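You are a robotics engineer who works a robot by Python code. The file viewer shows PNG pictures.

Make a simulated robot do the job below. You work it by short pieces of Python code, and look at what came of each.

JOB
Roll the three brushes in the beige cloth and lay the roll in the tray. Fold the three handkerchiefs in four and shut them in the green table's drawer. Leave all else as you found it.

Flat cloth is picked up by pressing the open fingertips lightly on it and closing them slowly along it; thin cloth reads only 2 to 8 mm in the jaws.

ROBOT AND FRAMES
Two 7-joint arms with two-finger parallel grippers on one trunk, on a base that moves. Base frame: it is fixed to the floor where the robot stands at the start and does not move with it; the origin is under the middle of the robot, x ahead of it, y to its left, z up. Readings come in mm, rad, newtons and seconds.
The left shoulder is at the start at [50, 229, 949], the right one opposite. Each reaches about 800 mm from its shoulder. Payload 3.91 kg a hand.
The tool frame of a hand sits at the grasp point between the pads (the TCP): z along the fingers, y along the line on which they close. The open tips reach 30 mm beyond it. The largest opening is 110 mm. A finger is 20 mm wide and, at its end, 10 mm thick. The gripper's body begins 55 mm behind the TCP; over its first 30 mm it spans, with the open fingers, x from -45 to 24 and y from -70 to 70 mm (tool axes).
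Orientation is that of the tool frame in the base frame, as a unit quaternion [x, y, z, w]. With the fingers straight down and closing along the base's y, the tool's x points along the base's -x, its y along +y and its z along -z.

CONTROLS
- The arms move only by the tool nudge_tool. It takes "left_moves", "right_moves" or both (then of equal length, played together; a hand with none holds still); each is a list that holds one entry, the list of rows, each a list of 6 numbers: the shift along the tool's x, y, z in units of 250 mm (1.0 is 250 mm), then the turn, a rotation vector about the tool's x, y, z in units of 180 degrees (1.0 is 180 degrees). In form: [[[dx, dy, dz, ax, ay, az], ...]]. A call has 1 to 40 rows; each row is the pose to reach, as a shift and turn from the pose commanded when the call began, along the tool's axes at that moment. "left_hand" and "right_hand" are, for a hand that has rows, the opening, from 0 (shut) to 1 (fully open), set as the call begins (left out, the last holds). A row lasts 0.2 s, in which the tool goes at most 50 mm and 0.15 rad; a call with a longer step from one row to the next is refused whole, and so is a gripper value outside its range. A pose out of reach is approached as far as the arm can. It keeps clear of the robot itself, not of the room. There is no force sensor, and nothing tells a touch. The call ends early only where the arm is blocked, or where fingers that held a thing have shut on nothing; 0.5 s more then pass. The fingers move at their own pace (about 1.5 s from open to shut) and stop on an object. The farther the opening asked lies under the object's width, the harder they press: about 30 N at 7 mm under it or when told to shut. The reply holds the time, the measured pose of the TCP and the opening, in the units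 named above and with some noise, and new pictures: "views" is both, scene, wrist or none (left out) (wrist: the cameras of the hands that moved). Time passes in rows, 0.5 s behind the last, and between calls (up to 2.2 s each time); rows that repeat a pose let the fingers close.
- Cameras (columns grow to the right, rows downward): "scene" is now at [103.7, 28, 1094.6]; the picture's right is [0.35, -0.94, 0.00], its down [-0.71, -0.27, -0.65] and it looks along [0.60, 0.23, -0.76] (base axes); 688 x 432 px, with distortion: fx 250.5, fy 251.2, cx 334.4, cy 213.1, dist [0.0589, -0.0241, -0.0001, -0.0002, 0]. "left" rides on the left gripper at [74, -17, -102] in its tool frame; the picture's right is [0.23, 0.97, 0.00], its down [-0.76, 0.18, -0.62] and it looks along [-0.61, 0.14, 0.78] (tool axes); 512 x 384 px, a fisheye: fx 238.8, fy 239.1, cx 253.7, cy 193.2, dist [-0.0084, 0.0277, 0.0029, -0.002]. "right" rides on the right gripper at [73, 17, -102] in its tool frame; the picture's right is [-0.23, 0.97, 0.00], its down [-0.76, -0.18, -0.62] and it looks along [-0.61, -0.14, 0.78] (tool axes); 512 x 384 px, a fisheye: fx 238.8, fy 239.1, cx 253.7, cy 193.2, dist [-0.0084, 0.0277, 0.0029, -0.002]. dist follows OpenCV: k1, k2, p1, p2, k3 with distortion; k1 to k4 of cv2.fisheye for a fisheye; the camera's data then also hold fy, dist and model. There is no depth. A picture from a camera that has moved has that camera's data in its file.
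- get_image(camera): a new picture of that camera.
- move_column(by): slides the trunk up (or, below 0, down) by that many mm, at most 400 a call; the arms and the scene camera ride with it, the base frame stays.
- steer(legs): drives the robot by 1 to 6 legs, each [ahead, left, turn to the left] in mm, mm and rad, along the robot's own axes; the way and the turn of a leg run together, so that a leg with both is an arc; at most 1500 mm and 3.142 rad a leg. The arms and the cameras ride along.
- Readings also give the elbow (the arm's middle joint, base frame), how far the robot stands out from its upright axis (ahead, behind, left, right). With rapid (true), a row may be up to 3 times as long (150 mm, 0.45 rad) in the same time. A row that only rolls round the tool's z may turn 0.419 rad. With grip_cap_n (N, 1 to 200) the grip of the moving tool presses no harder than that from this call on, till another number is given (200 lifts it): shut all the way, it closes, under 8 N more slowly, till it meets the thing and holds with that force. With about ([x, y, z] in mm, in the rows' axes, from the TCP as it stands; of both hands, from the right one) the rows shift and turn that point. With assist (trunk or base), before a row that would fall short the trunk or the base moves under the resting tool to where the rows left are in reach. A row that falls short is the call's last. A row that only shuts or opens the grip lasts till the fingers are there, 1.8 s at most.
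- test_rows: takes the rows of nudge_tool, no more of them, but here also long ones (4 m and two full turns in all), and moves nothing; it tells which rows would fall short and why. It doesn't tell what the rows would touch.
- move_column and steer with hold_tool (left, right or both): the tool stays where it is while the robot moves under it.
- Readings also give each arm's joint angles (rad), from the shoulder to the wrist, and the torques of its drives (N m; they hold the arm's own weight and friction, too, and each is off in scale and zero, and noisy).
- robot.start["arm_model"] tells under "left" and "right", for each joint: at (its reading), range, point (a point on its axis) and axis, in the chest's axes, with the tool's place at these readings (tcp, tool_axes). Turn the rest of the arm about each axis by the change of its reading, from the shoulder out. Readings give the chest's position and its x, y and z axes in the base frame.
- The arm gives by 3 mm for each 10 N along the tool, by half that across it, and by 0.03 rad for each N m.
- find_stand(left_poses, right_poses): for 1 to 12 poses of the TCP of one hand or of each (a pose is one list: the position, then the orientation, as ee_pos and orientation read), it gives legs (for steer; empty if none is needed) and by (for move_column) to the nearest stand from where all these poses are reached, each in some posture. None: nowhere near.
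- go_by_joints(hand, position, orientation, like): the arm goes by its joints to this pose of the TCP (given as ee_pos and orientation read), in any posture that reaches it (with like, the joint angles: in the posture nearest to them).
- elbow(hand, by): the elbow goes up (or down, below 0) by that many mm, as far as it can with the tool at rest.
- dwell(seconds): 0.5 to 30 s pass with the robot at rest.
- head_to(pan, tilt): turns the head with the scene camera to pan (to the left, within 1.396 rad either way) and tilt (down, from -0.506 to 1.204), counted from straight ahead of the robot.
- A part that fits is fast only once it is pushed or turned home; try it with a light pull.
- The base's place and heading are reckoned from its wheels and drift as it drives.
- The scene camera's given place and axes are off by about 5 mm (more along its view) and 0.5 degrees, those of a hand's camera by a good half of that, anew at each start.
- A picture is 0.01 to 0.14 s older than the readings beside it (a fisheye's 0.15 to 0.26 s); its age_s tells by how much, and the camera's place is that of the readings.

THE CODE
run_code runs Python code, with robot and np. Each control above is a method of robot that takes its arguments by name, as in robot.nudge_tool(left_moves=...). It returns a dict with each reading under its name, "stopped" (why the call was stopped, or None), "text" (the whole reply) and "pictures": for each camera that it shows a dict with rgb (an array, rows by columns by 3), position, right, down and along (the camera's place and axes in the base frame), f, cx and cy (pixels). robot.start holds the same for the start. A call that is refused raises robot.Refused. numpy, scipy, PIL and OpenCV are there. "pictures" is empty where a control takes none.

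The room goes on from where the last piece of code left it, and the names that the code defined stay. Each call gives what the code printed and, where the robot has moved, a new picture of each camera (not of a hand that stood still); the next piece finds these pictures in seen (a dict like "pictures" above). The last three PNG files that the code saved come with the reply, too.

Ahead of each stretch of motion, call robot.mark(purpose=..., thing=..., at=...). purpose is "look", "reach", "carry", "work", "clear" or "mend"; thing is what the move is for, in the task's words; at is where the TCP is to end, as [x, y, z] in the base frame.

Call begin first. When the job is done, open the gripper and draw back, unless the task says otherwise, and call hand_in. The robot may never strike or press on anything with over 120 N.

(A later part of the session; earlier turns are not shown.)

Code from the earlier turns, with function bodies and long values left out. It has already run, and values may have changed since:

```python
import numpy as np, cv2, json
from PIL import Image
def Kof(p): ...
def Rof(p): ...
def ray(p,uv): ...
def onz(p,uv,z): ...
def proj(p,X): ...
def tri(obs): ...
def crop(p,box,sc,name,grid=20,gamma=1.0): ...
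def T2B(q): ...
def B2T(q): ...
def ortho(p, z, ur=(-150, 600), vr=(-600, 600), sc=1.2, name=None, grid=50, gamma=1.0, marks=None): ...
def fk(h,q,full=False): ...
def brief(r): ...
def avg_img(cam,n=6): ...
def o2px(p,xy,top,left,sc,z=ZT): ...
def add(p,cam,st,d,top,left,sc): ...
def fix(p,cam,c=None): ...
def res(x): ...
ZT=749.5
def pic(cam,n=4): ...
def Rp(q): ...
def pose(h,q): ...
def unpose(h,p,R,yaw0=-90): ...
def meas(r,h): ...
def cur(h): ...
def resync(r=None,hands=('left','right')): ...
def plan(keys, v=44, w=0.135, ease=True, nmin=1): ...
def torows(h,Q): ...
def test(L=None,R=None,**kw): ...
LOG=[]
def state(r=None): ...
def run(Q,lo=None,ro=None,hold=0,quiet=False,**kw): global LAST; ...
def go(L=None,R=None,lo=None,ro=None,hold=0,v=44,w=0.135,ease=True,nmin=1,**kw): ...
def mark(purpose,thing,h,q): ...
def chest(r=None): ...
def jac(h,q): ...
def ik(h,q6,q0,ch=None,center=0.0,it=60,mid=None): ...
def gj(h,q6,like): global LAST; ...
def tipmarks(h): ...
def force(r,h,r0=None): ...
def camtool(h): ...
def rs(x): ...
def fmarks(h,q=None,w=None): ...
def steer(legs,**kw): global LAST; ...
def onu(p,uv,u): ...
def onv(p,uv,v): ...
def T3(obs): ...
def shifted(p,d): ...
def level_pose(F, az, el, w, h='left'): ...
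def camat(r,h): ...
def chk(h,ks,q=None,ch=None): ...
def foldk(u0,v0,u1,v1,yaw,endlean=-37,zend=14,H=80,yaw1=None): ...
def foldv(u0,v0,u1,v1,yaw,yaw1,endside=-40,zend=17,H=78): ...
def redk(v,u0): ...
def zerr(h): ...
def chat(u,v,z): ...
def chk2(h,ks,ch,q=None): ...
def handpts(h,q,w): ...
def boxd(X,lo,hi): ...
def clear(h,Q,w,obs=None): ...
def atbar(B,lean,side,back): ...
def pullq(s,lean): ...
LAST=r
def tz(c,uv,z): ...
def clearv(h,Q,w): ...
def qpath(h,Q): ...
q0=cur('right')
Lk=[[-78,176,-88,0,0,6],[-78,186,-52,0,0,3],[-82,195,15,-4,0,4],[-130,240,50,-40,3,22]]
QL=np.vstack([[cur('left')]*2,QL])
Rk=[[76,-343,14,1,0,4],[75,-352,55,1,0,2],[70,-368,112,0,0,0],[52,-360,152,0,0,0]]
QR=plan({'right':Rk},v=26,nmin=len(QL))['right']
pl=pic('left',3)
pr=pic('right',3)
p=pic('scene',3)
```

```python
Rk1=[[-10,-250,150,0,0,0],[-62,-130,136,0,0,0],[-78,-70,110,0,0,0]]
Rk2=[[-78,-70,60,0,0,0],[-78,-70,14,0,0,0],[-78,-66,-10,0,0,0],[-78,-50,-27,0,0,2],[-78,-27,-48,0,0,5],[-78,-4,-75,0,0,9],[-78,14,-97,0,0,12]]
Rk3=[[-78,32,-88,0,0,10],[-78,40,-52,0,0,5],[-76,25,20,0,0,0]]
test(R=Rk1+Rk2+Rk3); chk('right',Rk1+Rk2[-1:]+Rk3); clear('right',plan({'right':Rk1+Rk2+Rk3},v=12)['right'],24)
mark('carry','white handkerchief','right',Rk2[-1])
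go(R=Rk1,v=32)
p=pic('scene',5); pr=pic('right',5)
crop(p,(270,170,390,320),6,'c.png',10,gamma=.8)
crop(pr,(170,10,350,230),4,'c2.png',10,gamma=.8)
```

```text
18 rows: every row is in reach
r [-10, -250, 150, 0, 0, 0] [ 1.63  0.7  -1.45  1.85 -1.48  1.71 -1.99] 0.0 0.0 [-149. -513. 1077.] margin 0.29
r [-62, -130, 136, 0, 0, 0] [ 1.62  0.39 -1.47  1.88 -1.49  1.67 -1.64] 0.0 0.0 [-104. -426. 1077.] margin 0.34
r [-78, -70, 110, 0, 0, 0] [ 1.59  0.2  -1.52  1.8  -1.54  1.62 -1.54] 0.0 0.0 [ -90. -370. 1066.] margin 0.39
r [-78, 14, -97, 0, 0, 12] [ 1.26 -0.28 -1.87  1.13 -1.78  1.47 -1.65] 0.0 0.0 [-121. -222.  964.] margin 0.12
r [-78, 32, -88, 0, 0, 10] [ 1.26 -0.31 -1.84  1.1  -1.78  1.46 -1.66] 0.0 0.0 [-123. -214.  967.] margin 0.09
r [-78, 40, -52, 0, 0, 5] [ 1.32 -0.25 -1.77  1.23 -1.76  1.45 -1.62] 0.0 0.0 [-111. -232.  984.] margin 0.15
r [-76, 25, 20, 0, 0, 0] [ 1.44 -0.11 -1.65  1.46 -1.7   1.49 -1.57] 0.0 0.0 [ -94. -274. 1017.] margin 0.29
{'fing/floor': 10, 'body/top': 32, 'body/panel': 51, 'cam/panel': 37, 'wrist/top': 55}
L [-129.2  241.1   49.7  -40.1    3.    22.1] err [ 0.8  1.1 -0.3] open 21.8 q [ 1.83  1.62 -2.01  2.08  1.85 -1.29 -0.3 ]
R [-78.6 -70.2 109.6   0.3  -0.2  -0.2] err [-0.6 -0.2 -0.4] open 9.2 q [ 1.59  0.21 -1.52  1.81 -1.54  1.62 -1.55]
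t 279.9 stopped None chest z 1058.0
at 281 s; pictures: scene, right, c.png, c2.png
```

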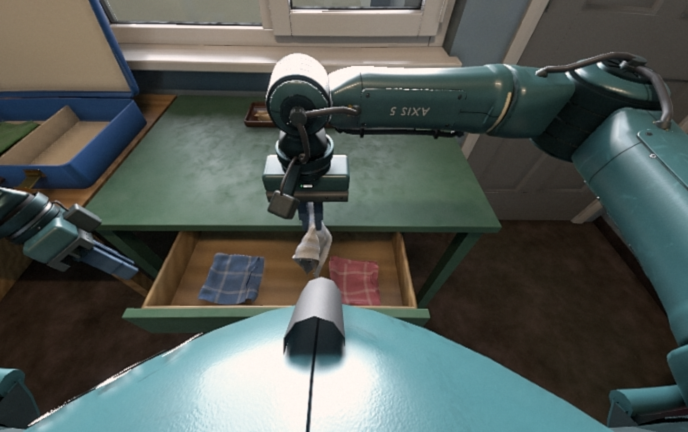

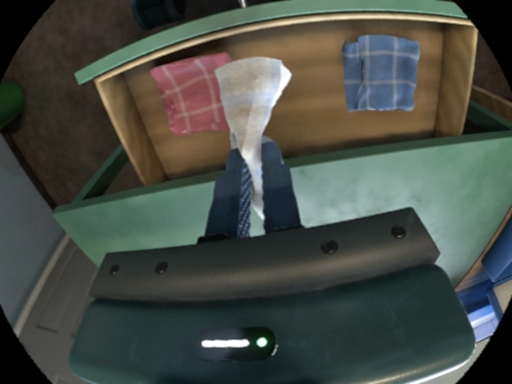

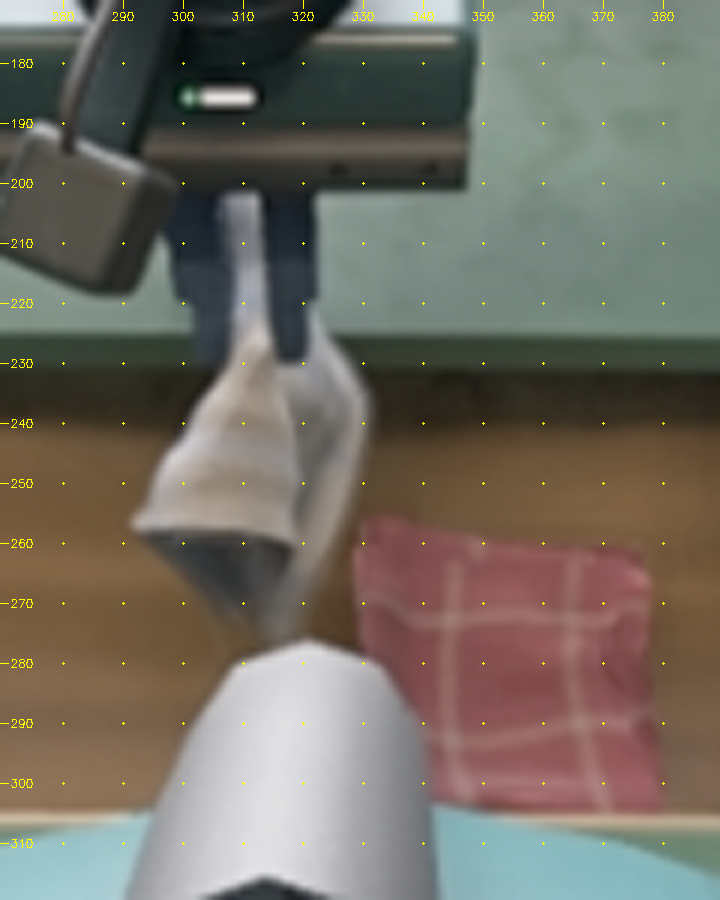

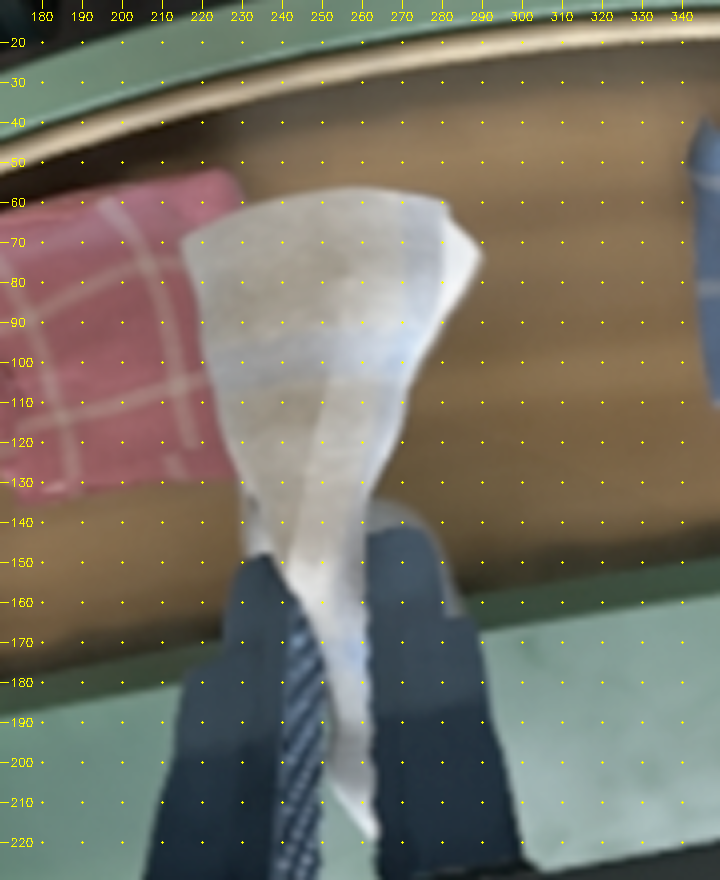

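```python
pl=pic('left',3); p=pic('scene',3); pr=pic('right',3)
print(T3([(p,(292,256.5)),(pr,(290,73))]),T3([(p,(318.5,260)),(pr,(215,70))]),T3([(p,(310,200)),(pr,(263,219))]))
Image.fromarray(pl['rgb']).resize((1024,768),Image.BICUBIC).save('c2.png')
crop(p,(270,170,390,320),6,'c.png',10,gamma=.8)
for uv in [(317,276),(308,274)]:
    print([ (onu(p,uv,u)).round().tolist() for u in(-140,-120,-100)])
```

```text
(array([-119.2,  -34.6,   71.9]), [1.1, 1.1]) (array([-136.1,  -81.7,   90.7]), [1.5, 1.5]) (array([-71.7, -68.2, 161.8]), [0.7, 0.7])
[[-140.0, -76.0, 40.0], [-120.0, -73.0, -2.0], [-100.0, -70.0, -44.0]]
[[-140.0, -60.0, 48.0], [-120.0, -56.0, 7.0], [-100.0, -52.0, -34.0]]
at 282 s; pictures: c2.png, c.png
```

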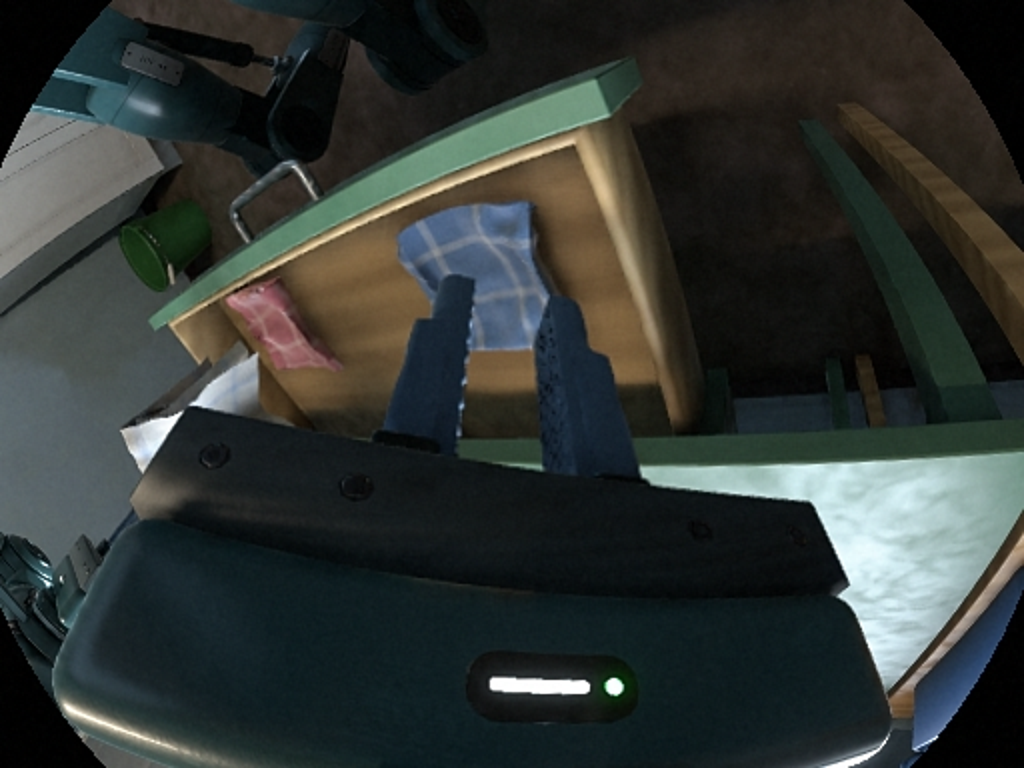

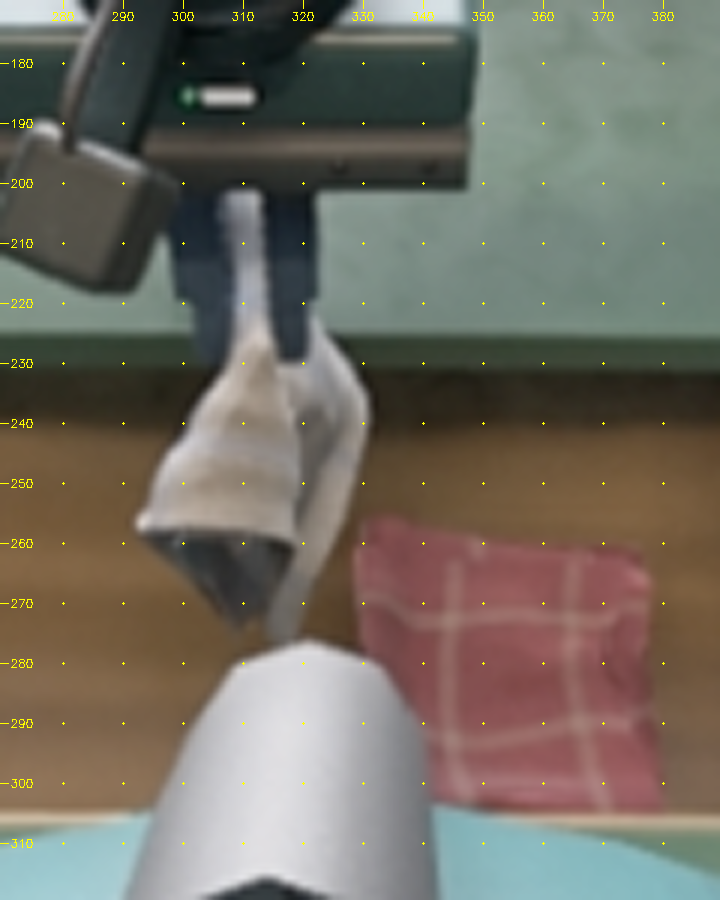

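```python
d=np.array([-78.6-51.5,-70.2+360.7,109.6-151.8])
p0=shifted(p,d+[0,0,1.8])
for nm,a,b in [('near top L',(445,189.5),(292,256.5)),('near top R',(480.5,182.5),(318.5,260)),('low L',(443.5,214.5),(309,274)),('low R',(458.3,209.5),(316,277)),('far low',(433.7,181.2),(331,238)),('far top',(458,134.7),(310,200))]:
    print(nm,T3([(p0,a),(p,b)]))
print('low L',T3([(pl,(128,178)),(p,(309,274))]),T3([(pl,(120,171)),(p,(309,274))]),T3([(pl,(104,180)),(p,(316,277))]),T3([(pl,(120,171)),(p,(316,277))]))
for uv in[(433.7,181.2),(458,134.7)]: print([onv(p0,uv,v).round().tolist() for v in(-60,-70,-85,-100)])
print('right cam far bulge',T3([(p0,(433.7,181.2)),(pr,(272,135))]),T3([(p0,(458,134.7)),(pr,(263,219))]))
```

```text
near top L (array([-116.1,  -32.8,   61.5]), [2.6, 2.6])
near top R (array([-137.6,  -80. ,   94.8]), [1.6, 1.6])
low L (array([-111.9,  -57.3,  -18.4]), [4.2, 4.2])
low R (array([-130.7,  -72.4,   15.2]), [0.5, 0.5])
far low (array([ 23.9, -93.7, -65.2]), [12.3, 12.3])
far top (array([-32.3, -62.4, 123.1]), [2.2, 2.2])
low L (array([-109. ,  -55.6,  -16.6]), [0.4, 0.4]) (array([-120.9,  -56.2,   -9.6]), [8.0, 8.0]) (array([-132.2,  -72.2,   14.6]), [2.0, 2.0]) (array([-120.9,  -69.8,  -17. ]), [5.5, 5.5])
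[[-18.0, -60.0, -12.0], [0.0, -70.0, -29.0], [28.0, -85.0, -54.0], [55.0, -100.0, -80.0]]
[[-34.0, -60.0, 126.0], [-16.0, -70.0, 115.0], [10.0, -85.0, 97.0], [37.0, -100.0, 80.0]]
right cam far bulge (array([-35.8, -55.5,   0.7]), [5.0, 5.0]) (array([-15.1, -74.9, 109.2]), [5.0, 5.0])
at 282 s; pictures: none, as the robot has not moved
```

```python
Rk2=[[-83,-86,66,0,0,0],[-83,-88,28,0,0,0],[-82,-70,6,0,0,1],[-81,-44,-14,0,0,3],[-80,-20,-40,0,0,6],[-79,0,-70,0,0,10],[-78,16,-97,0,0,12]]
test(R=Rk2)
go(R=Rk2,v=22)
pr=pic('right',3); p=pic('scene',3); pl=pic('left',3)
ortho(pr,ZT-106,ur=(-180,30),vr=(-140,110),sc=4,name='o1.png',grid=20,marks=fmarks('right'),gamma=.8)
```

```text
8 rows: every row is in reach
L [-129.3  241.2   49.7  -40.1    3.    22.1] err [ 0.7  1.2 -0.3] open 21.8 q [ 1.83  1.62 -2.01  2.08  1.85 -1.29 -0.3 ]
R [-78.1  16.1 -97.5   0.   -0.1  11.9] err [-0.1  0.1 -0.5] open 9.2 q [ 1.25 -0.28 -1.85  1.13 -1.8   1.48 -1.65]
t 285.1 stopped None chest z 1058.0
at 285 s; pictures: scene, right, o1.png
```

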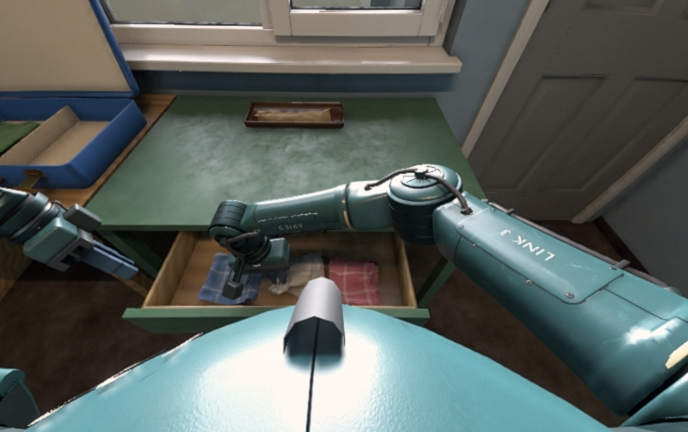

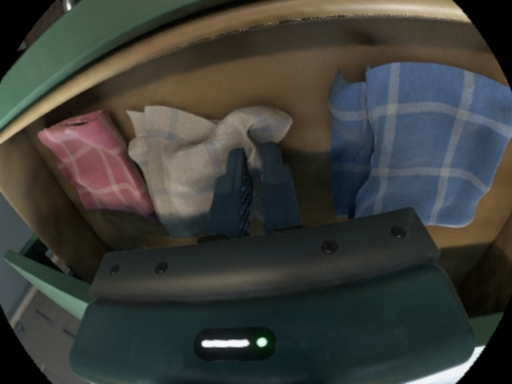

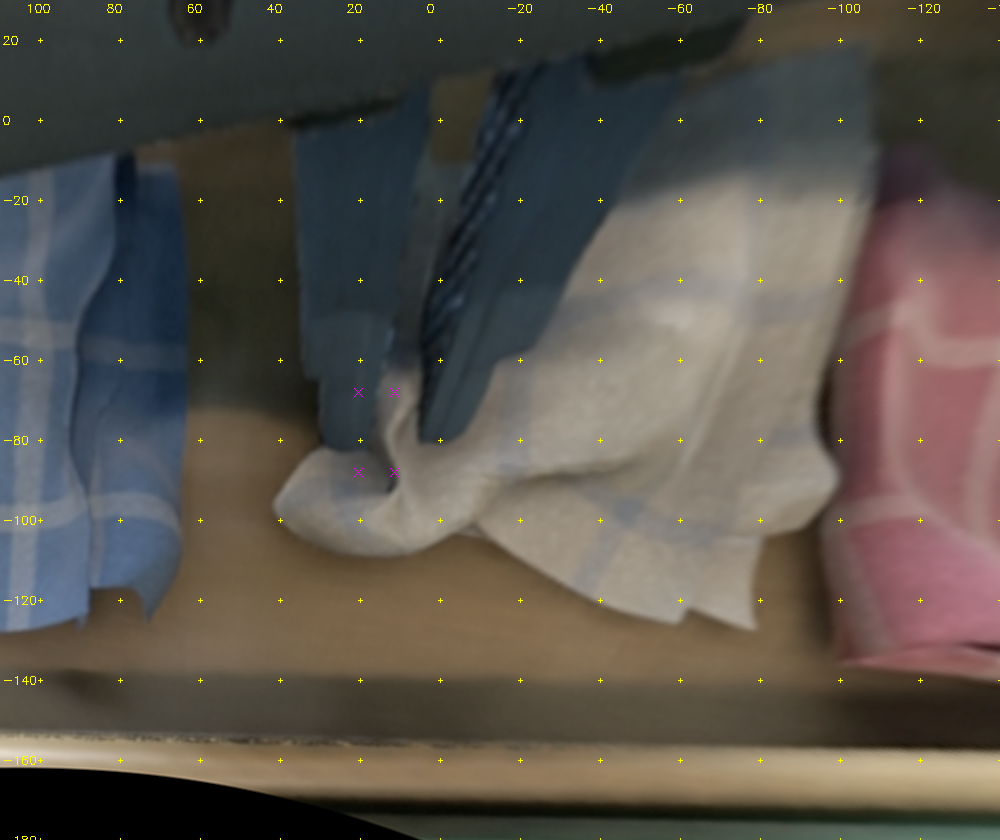

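```python
Rk3=[[-78,30,-88,0,0,10],[-78,38,-52,0,0,5],[-78,20,15,0,0,0]]
mark('clear','white handkerchief','right',Rk3[-1])
go(R=[cur('right')],ro=26,ease=False,hold=1,quiet=True)
go(R=Rk3,v=26)
pr=pic('right',4); p=pic('scene',4); pl=pic('left',3)
ortho(pr,ZT-104,ur=(-180,40),vr=(-250,230),sc=2.6,name='o1.png',grid=20,gamma=.8)
crop(pr,(130,10,340,190),5,'c.png',0,gamma=.8)
```

```text
L [-129.2  241.2   49.8  -39.9    2.9   22.2] err [ 0.8  1.2 -0.2] open 21.8 q [ 1.83  1.62 -2.01  2.08  1.85 -1.29 -0.3 ]
R [-78.3  19.7  14.5   0.   -0.   -0.1] err [-0.3 -0.3 -0.5] open 26.4 q [ 1.42 -0.09 -1.65  1.49 -1.71  1.49 -1.56]
t 288.1 stopped None chest z 1058.0
at 288 s; pictures: scene, right, o1.png, c.png
```

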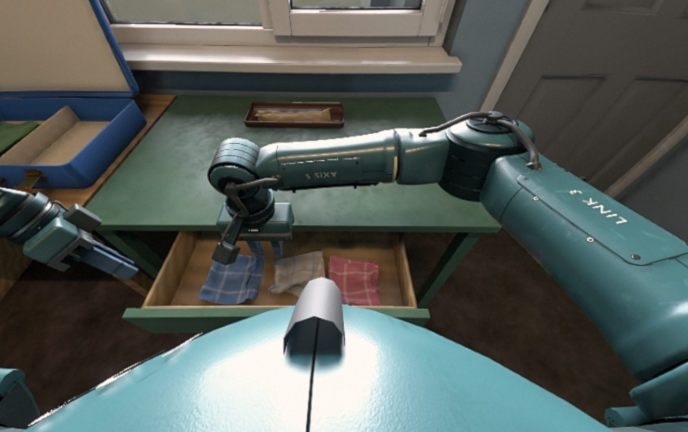

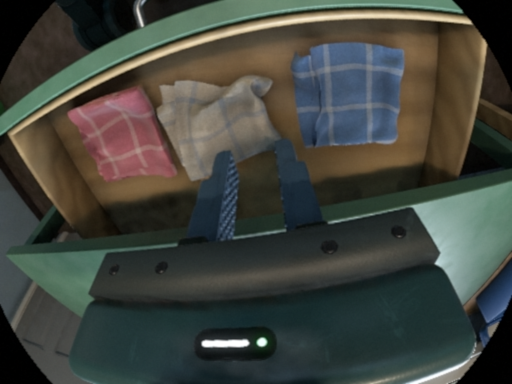

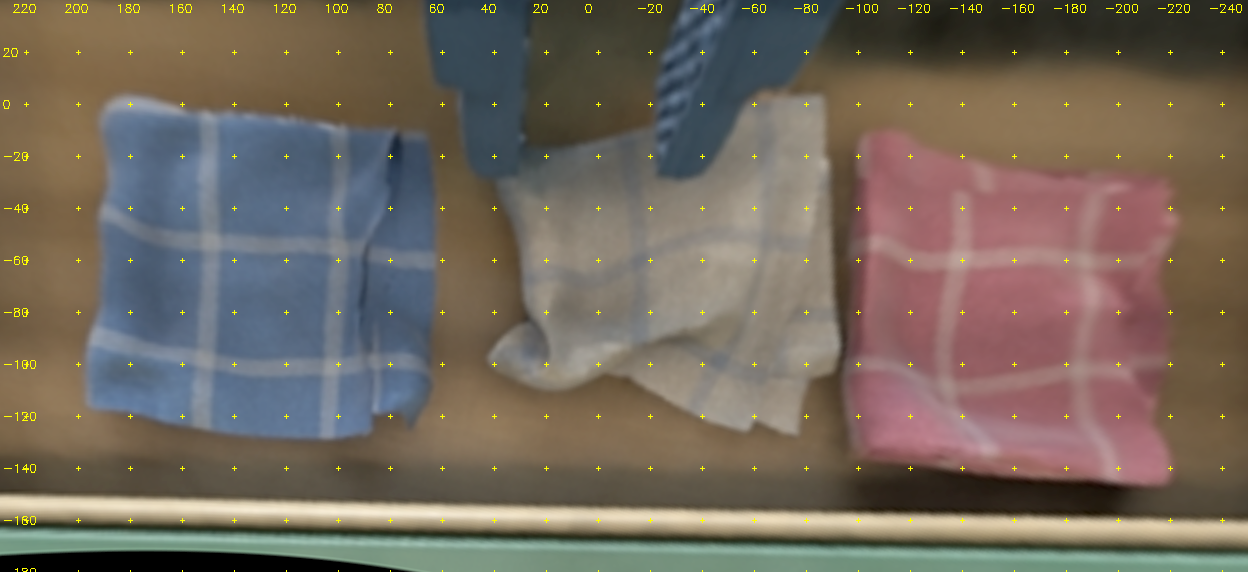

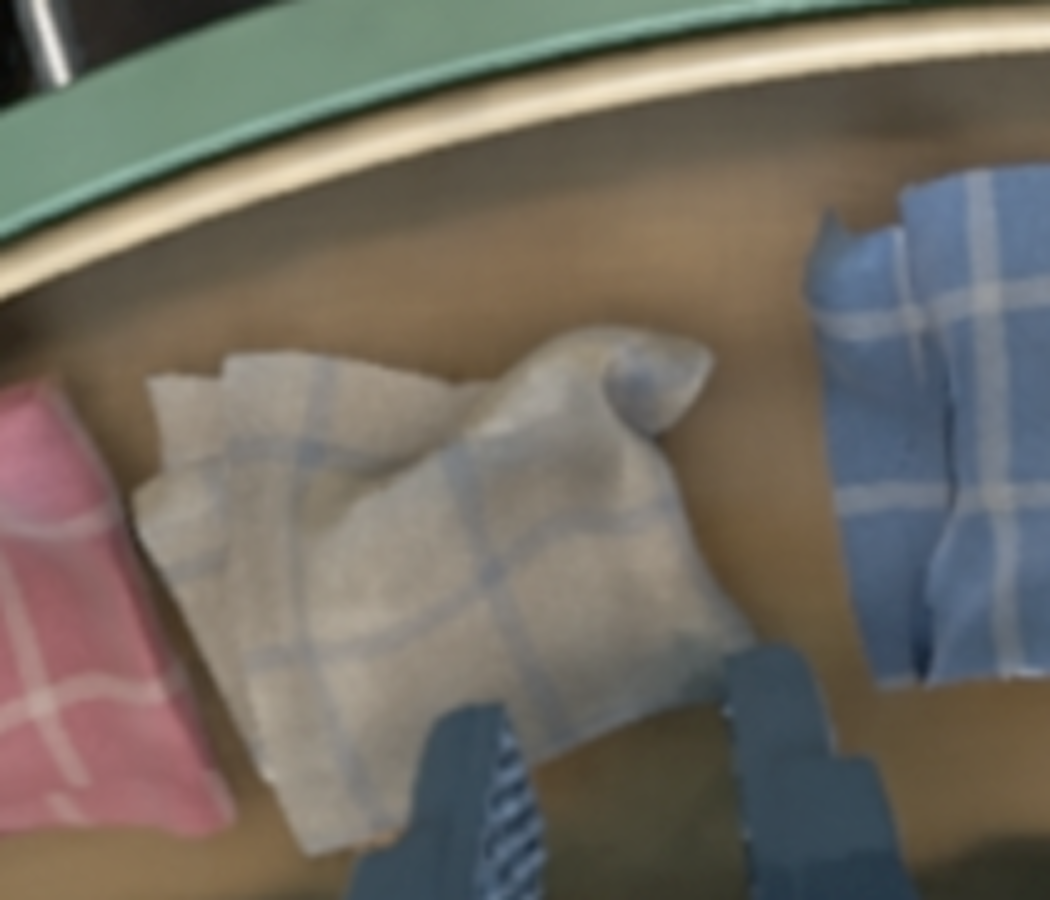

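```python
p=pic('scene',8); pl=pic('left',6); pr=pic('right',6)
crop(p,(255,240,340,305),11,'c.png',5,gamma=.7)
crop(pl,(130,100,230,200),9,'c2.png',10,gamma=.6)
crop(pr,(150,60,295,190),7,'c3.png',10,gamma=.7)
```

```text
at 288 s; pictures: c.png, c2.png, c3.png
```

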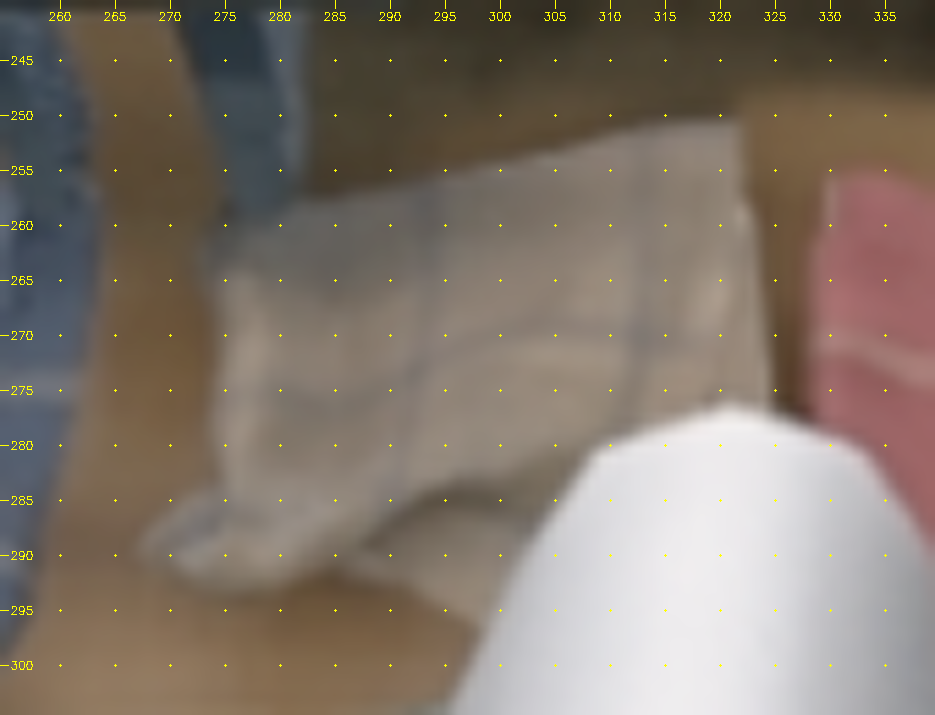

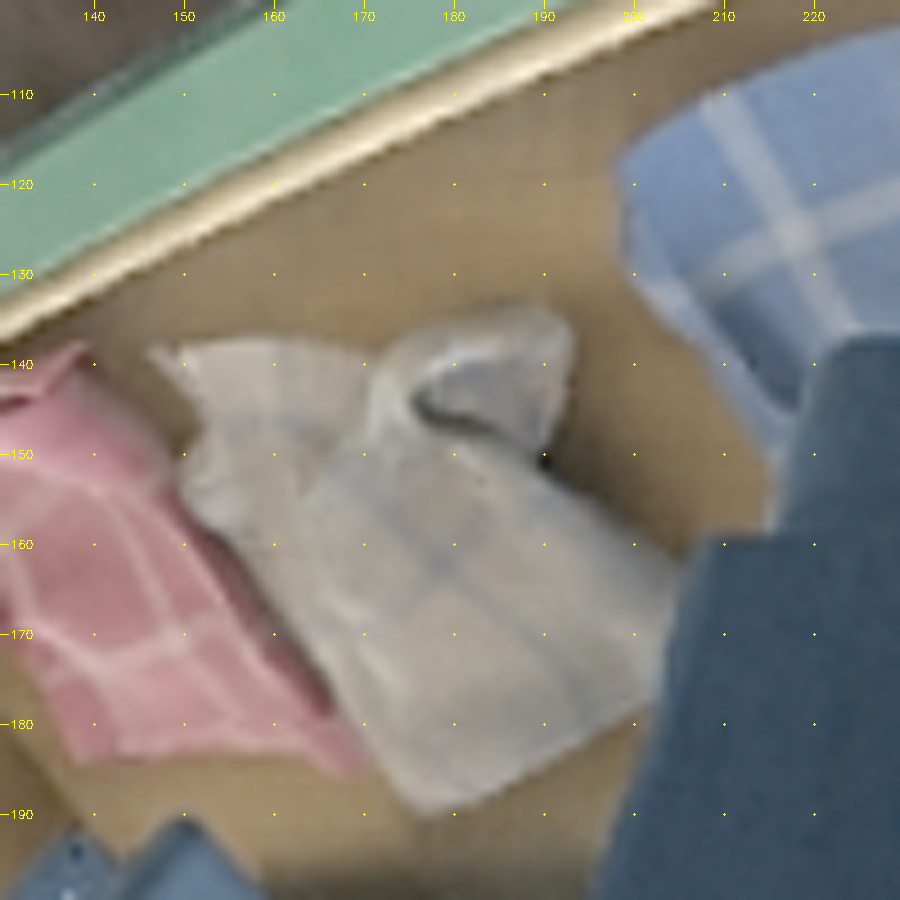

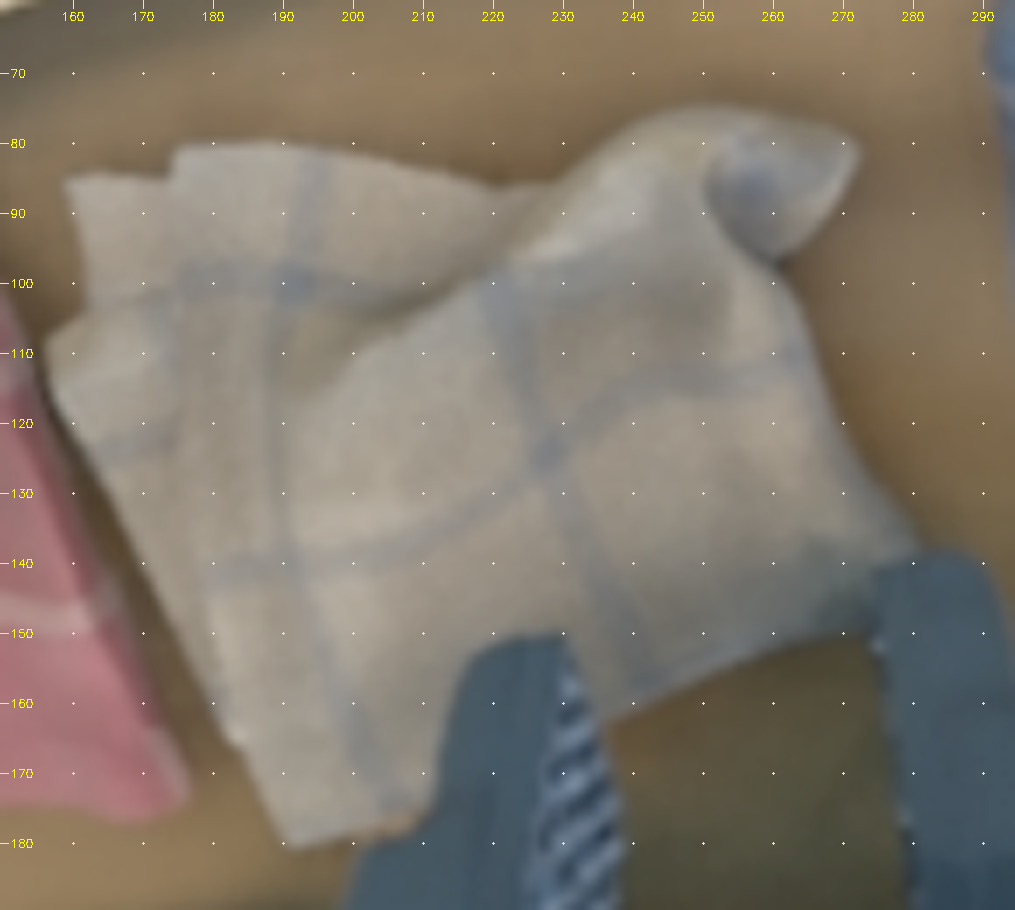

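```python
F={'corner tip':[(pr,(272.5,81)),(pl,(193,138)),(p,(267,289.5))],
   'flap under':[(pr,(260,97)),(pl,(189.5,150.5)),(p,(273.5,284))],
   'dent':[(pr,(250.5,86)),(pl,(175.3,144))],
   'near right a':[(pr,(159,85)),(pl,(145.5,138.3))],
   'far right':[(pr,(191,181)),(pl,(177,190)),(p,(322,250.5))],
   'stripe x':[(pr,(228,125)),(pl,(179,163)),(p,(292.5,273))],
   'stripe x2':[(pr,(191,100)),(pl,(161,147))],
   'ridge stripe':[(pr,(220,99)),(pl,(167,152)),(p,(290.5,286))],
   'edge under ridge':[(pr,(229,86)),(pl,(171,140)),(p,(285,290))]}
for k,v in F.items(): print(k,T3(v))
ortho(pr,ZT-100,ur=(-170,20),vr=(-120,80),sc=5,name='o1.png',grid=20,gamma=.7)
ortho(pl,ZT-100,ur=(-170,20),vr=(-120,80),sc=5,name='o2.png',grid=20,gamma=.6)
ortho(p,ZT-100,ur=(-170,20),vr=(-120,80),sc=5,name='o3.png',grid=20,gamma=.7)
```

```text
corner tip (array([-101.9,   44.6, -102.1]), [4.0, 2.4, 2.1])
flap under (array([-89.1,  29.5, -94.9]), [4.3, 0.8, 4.9])
dent (array([-106.5,   20.4,  -84.2]), [4.7, 4.7])
near right a (array([-132.1,  -79.6, -110.7]), [5.3, 5.3])
far right (array([ -7.8, -78.3, -94.1]), [5.2, 5.5, 1.6])
stripe x (array([-69. , -11. , -90.6]), [4.8, 4.2, 1.6])
stripe x2 (array([-103.9,  -48.1, -106.5]), [5.1, 5.1])
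ridge stripe (array([-101. ,  -10.4,  -84. ]), [4.8, 2.3, 2.7])
edge under ridge (array([-110.3,    1.6,  -94.3]), [5.8, 7.1, 2.7])
at 288 s; pictures: o1.png, o2.png, o3.png
```

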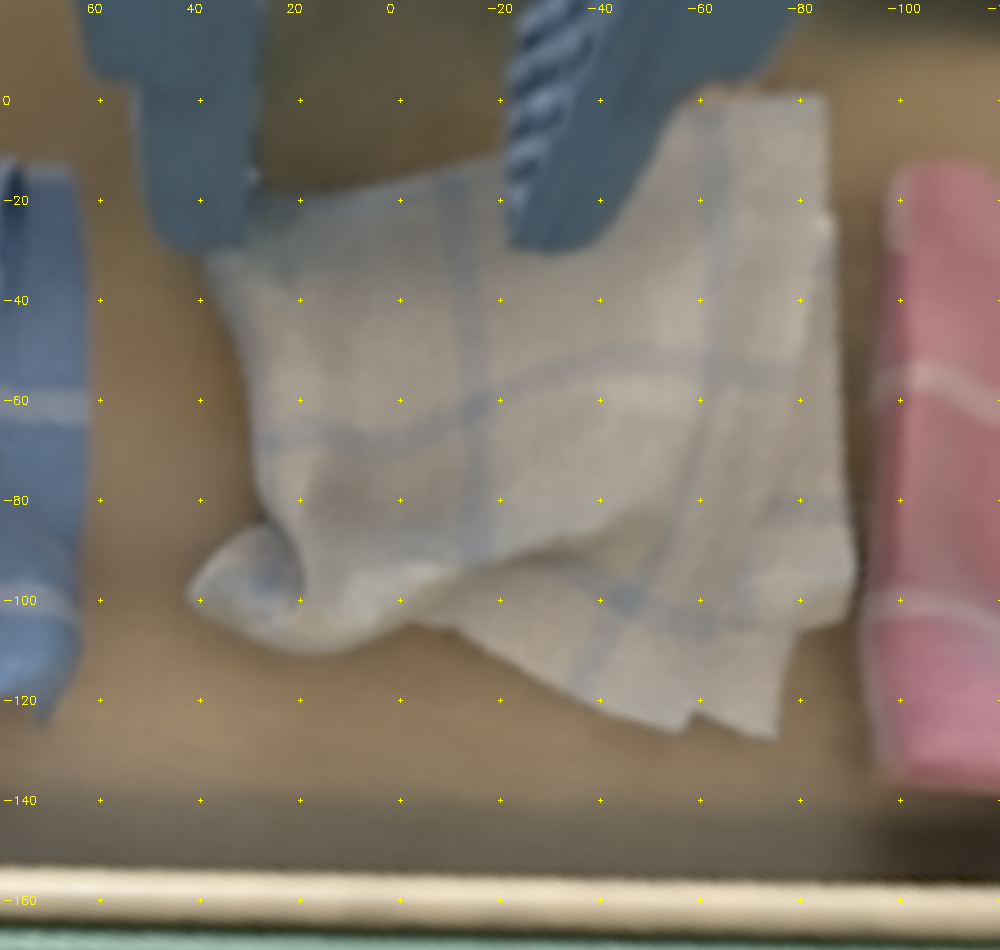

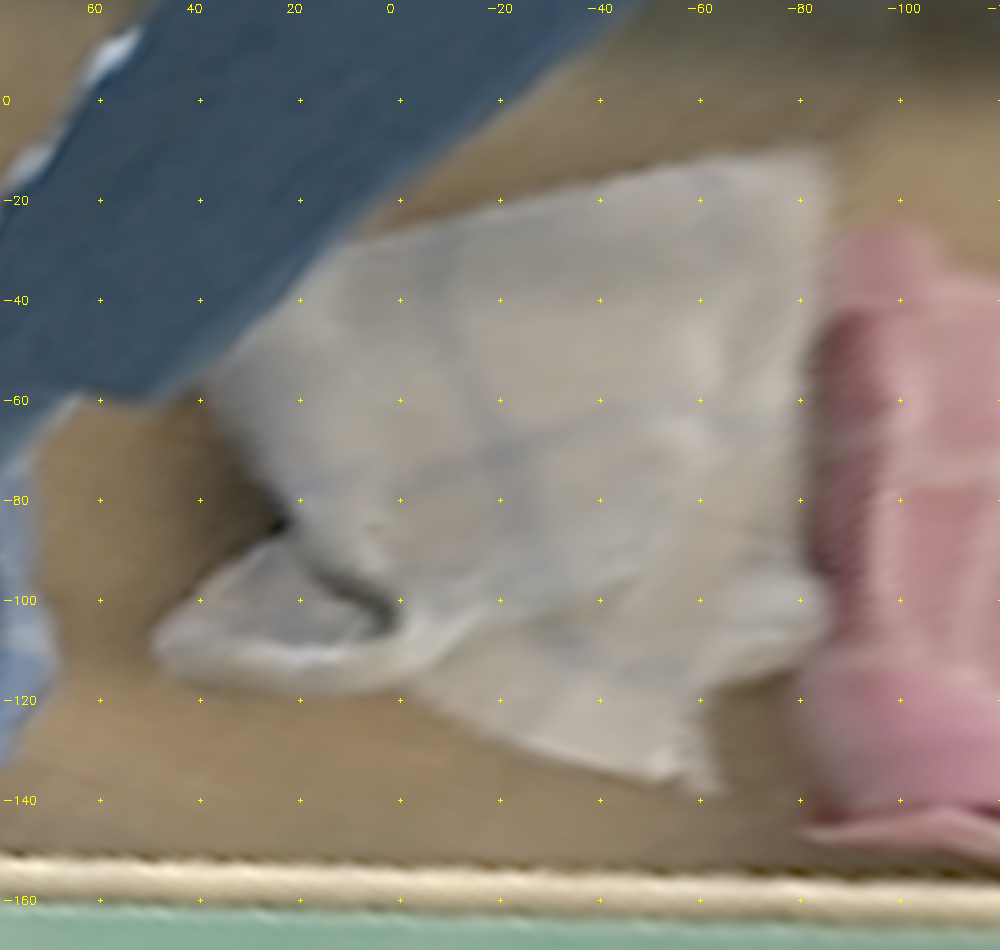

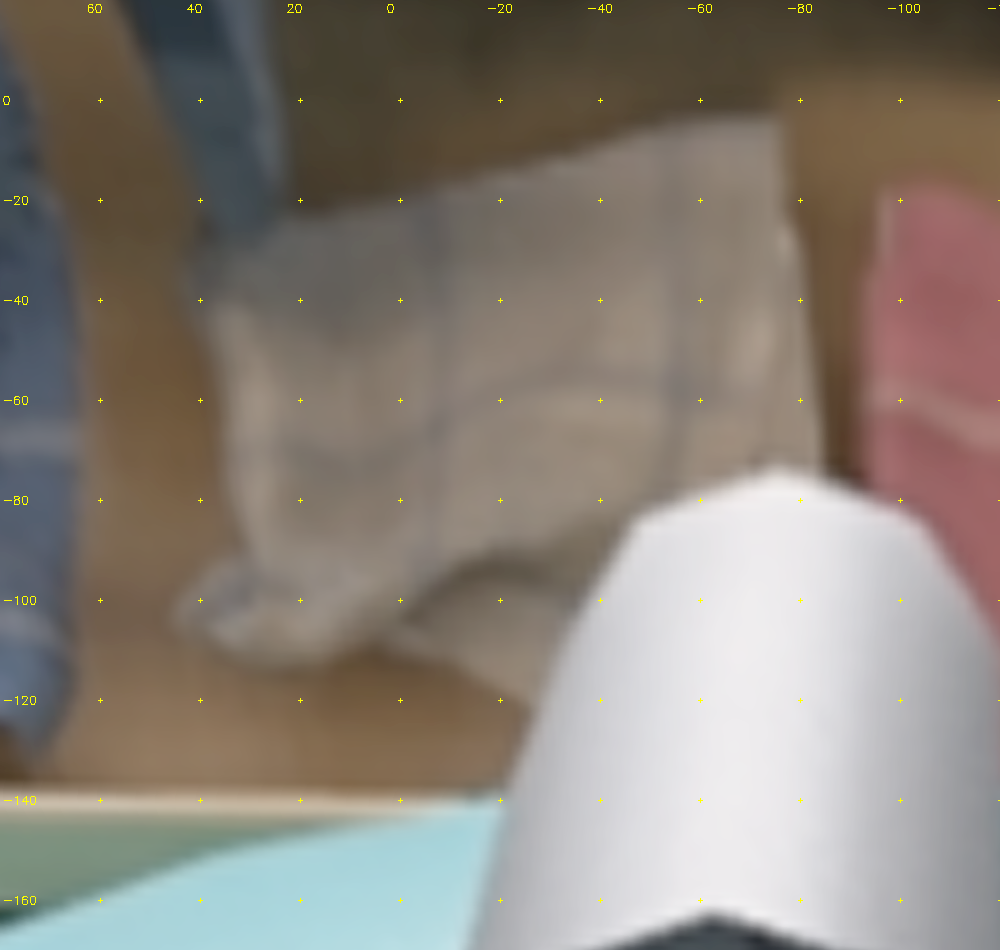

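```python
Rk=[[-68,18,-40,2,0,3],[-67,18,-78,3,0,5]]
clear('right',plan({'right':Rk+[[-67,18,-112,3,0,5]]},v=10)['right'],38)
mark('mend','white handkerchief','right',[-67,18,-110,3,0,5])
go(R=Rk,ro=38,v=30); rA=LAST
pr=pic('right',3)
ortho(pr,ZT-100,ur=(-170,20),vr=(-120,80),sc=5,name='o1.png',grid=20,gamma=.7,marks=fmarks('right'))
```

```text
{'fing/top': 57, 'fing/floor': -3, 'body/top': 17, 'body/panel': 58, 'cam/panel': 29, 'wrist/top': 45}
L [-129.3  241.2   49.7  -40.1    3.    22.1] err [ 0.7  1.2 -0.3] open 21.8 q [ 1.83  1.62 -2.01  2.08  1.85 -1.29 -0.3 ]
R [-66.7  17.8 -78.5   3.1   0.    5.1] err [ 0.3 -0.2 -0.5] open 38.3 q [ 1.29 -0.19 -1.8   1.24 -1.79  1.41 -1.7 ]
t 289.6 stopped None chest z 1058.0
at 290 s; pictures: scene, right, o1.png
```

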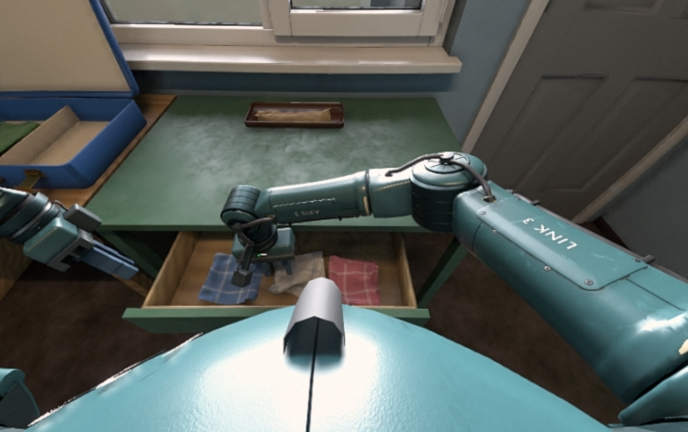

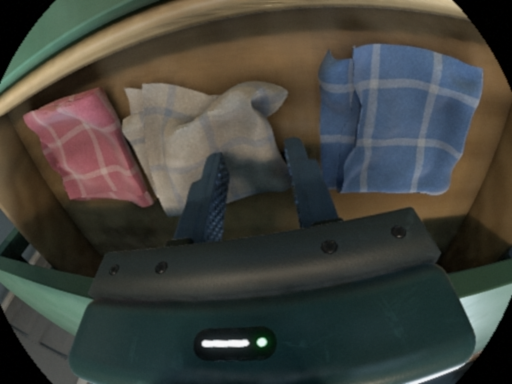

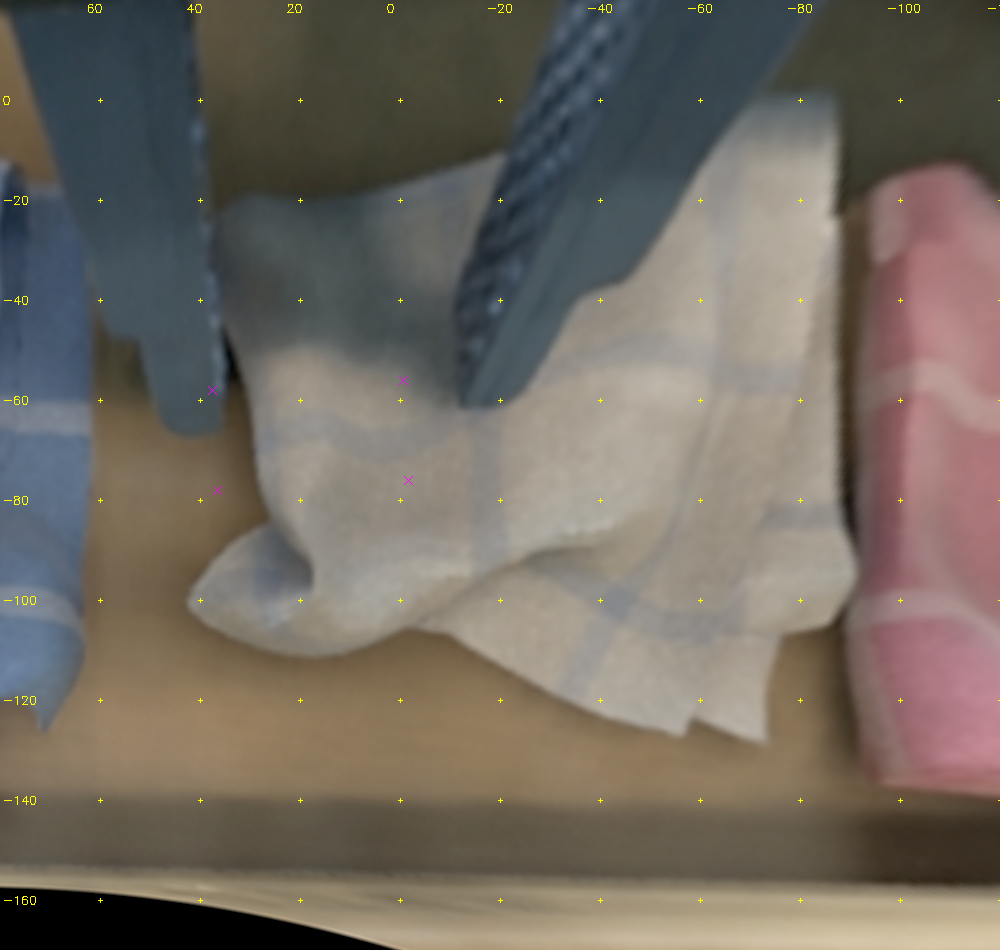

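```python
pa=camat(LOG[-2],'right')
crop(pr,(115,70,175,130),12,'c.png',5,gamma=.7)
print(T3([(pa,(159,85)),(pr,(125,88))]))
go(R=[[-63,14,-95,5,0,5],[-63,14,-109,5,0,5]],v=12,quiet=True)
print(zerr('right'),force(LAST,'right',rA).round(1))
for i in range(3):
    e=zerr('right')[2]
    if e>=1.5: break
    q=cur('right'); q[2]-= 3 if e<0.5 else 1.5
    go(R=[q],ease=False,quiet=True); print(cur('right').round(1),zerr('right'),force(LAST,'right',rA).round(1))
```

```text
(array([-127.2,  -78.3, -108.6]), [0.0, 0.0])
[-0.1  0.2  1.9] [0.1 0.2 4.2]
at 291 s; pictures: scene, right, c.png
```

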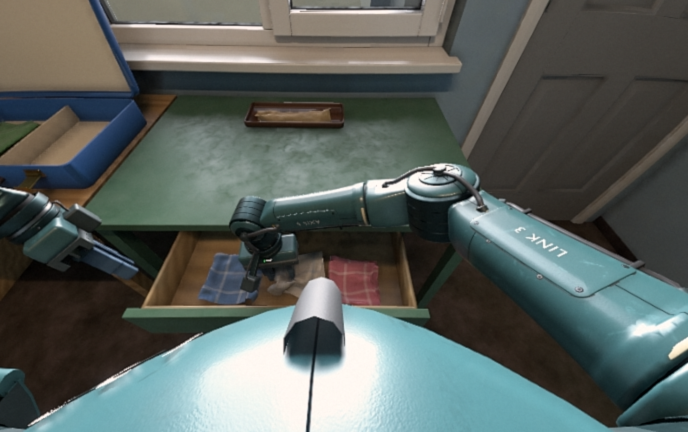

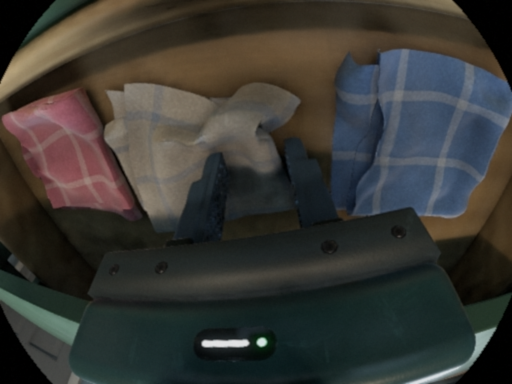

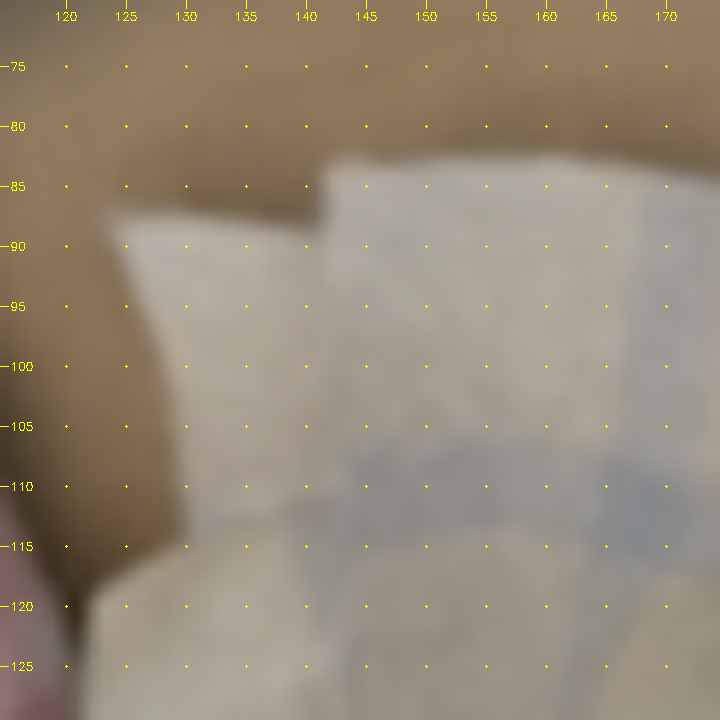

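```python
mark('mend','white handkerchief','right',[-88,-10,-42,5,14,0])
go(R=[[-62,2,-109,5,0,5]],ro=0,nmin=3,ease=False,hold=2,grip_cap_n=20)
pr=pic('right',2); crop(pr,(90,50,340,260),4,'c2.png',0,gamma=.7)
Rk=[[-68,1,-88,5,2,4],[-80,-4,-62,5,9,2],[-88,-10,-42,5,14,0]]
clear('right',plan({'right':Rk},v=10)['right'],8)
go(R=Rk,v=22)
pr=pic('right',4); p=pic('scene',4); pl=pic('left',4)
crop(pr,(90,20,340,260),4,'c.png',0,gamma=.7)
crop(pl,(100,100,230,220),7,'c3.png',10,gamma=.6)
```

```text
L [-129.4  241.2   49.8  -39.9    2.9   22.2] err [ 0.6  1.2 -0.2] open 21.8 q [ 1.82  1.62 -2.01  2.08  1.85 -1.29 -0.3 ]
R [ -61.2    2.8 -107.3    5.2   -0.1    4.9] err [0.8 0.8 1.7] open 3.3 q [ 1.25 -0.16 -1.84  1.23 -1.82  1.35 -1.77]
t 292.3 stopped None chest z 1058.0
{'fing/top': 52, 'fing/panel': 58, 'fing/floor': 4, 'body/top': 10, 'body/panel': 59, 'cam/panel': 36, 'wrist/top': 49}
L [-129.2  241.2   49.9  -39.9    2.9   22.2] err [ 0.8  1.2 -0.1] open 21.8 q [ 1.83  1.62 -2.01  2.08  1.85 -1.29 -0.3 ]
R [-87.5 -10.5 -42.2   5.2  14.   -0.3] err [ 0.5 -0.5 -0.2] open 3.0 q [ 1.3  -0.02 -1.68  1.36 -1.57  1.46 -1.85]
t 293.8 stopped None chest z 1058.0
at 294 s; pictures: scene, right, c2.png, c.png, c3.png
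```

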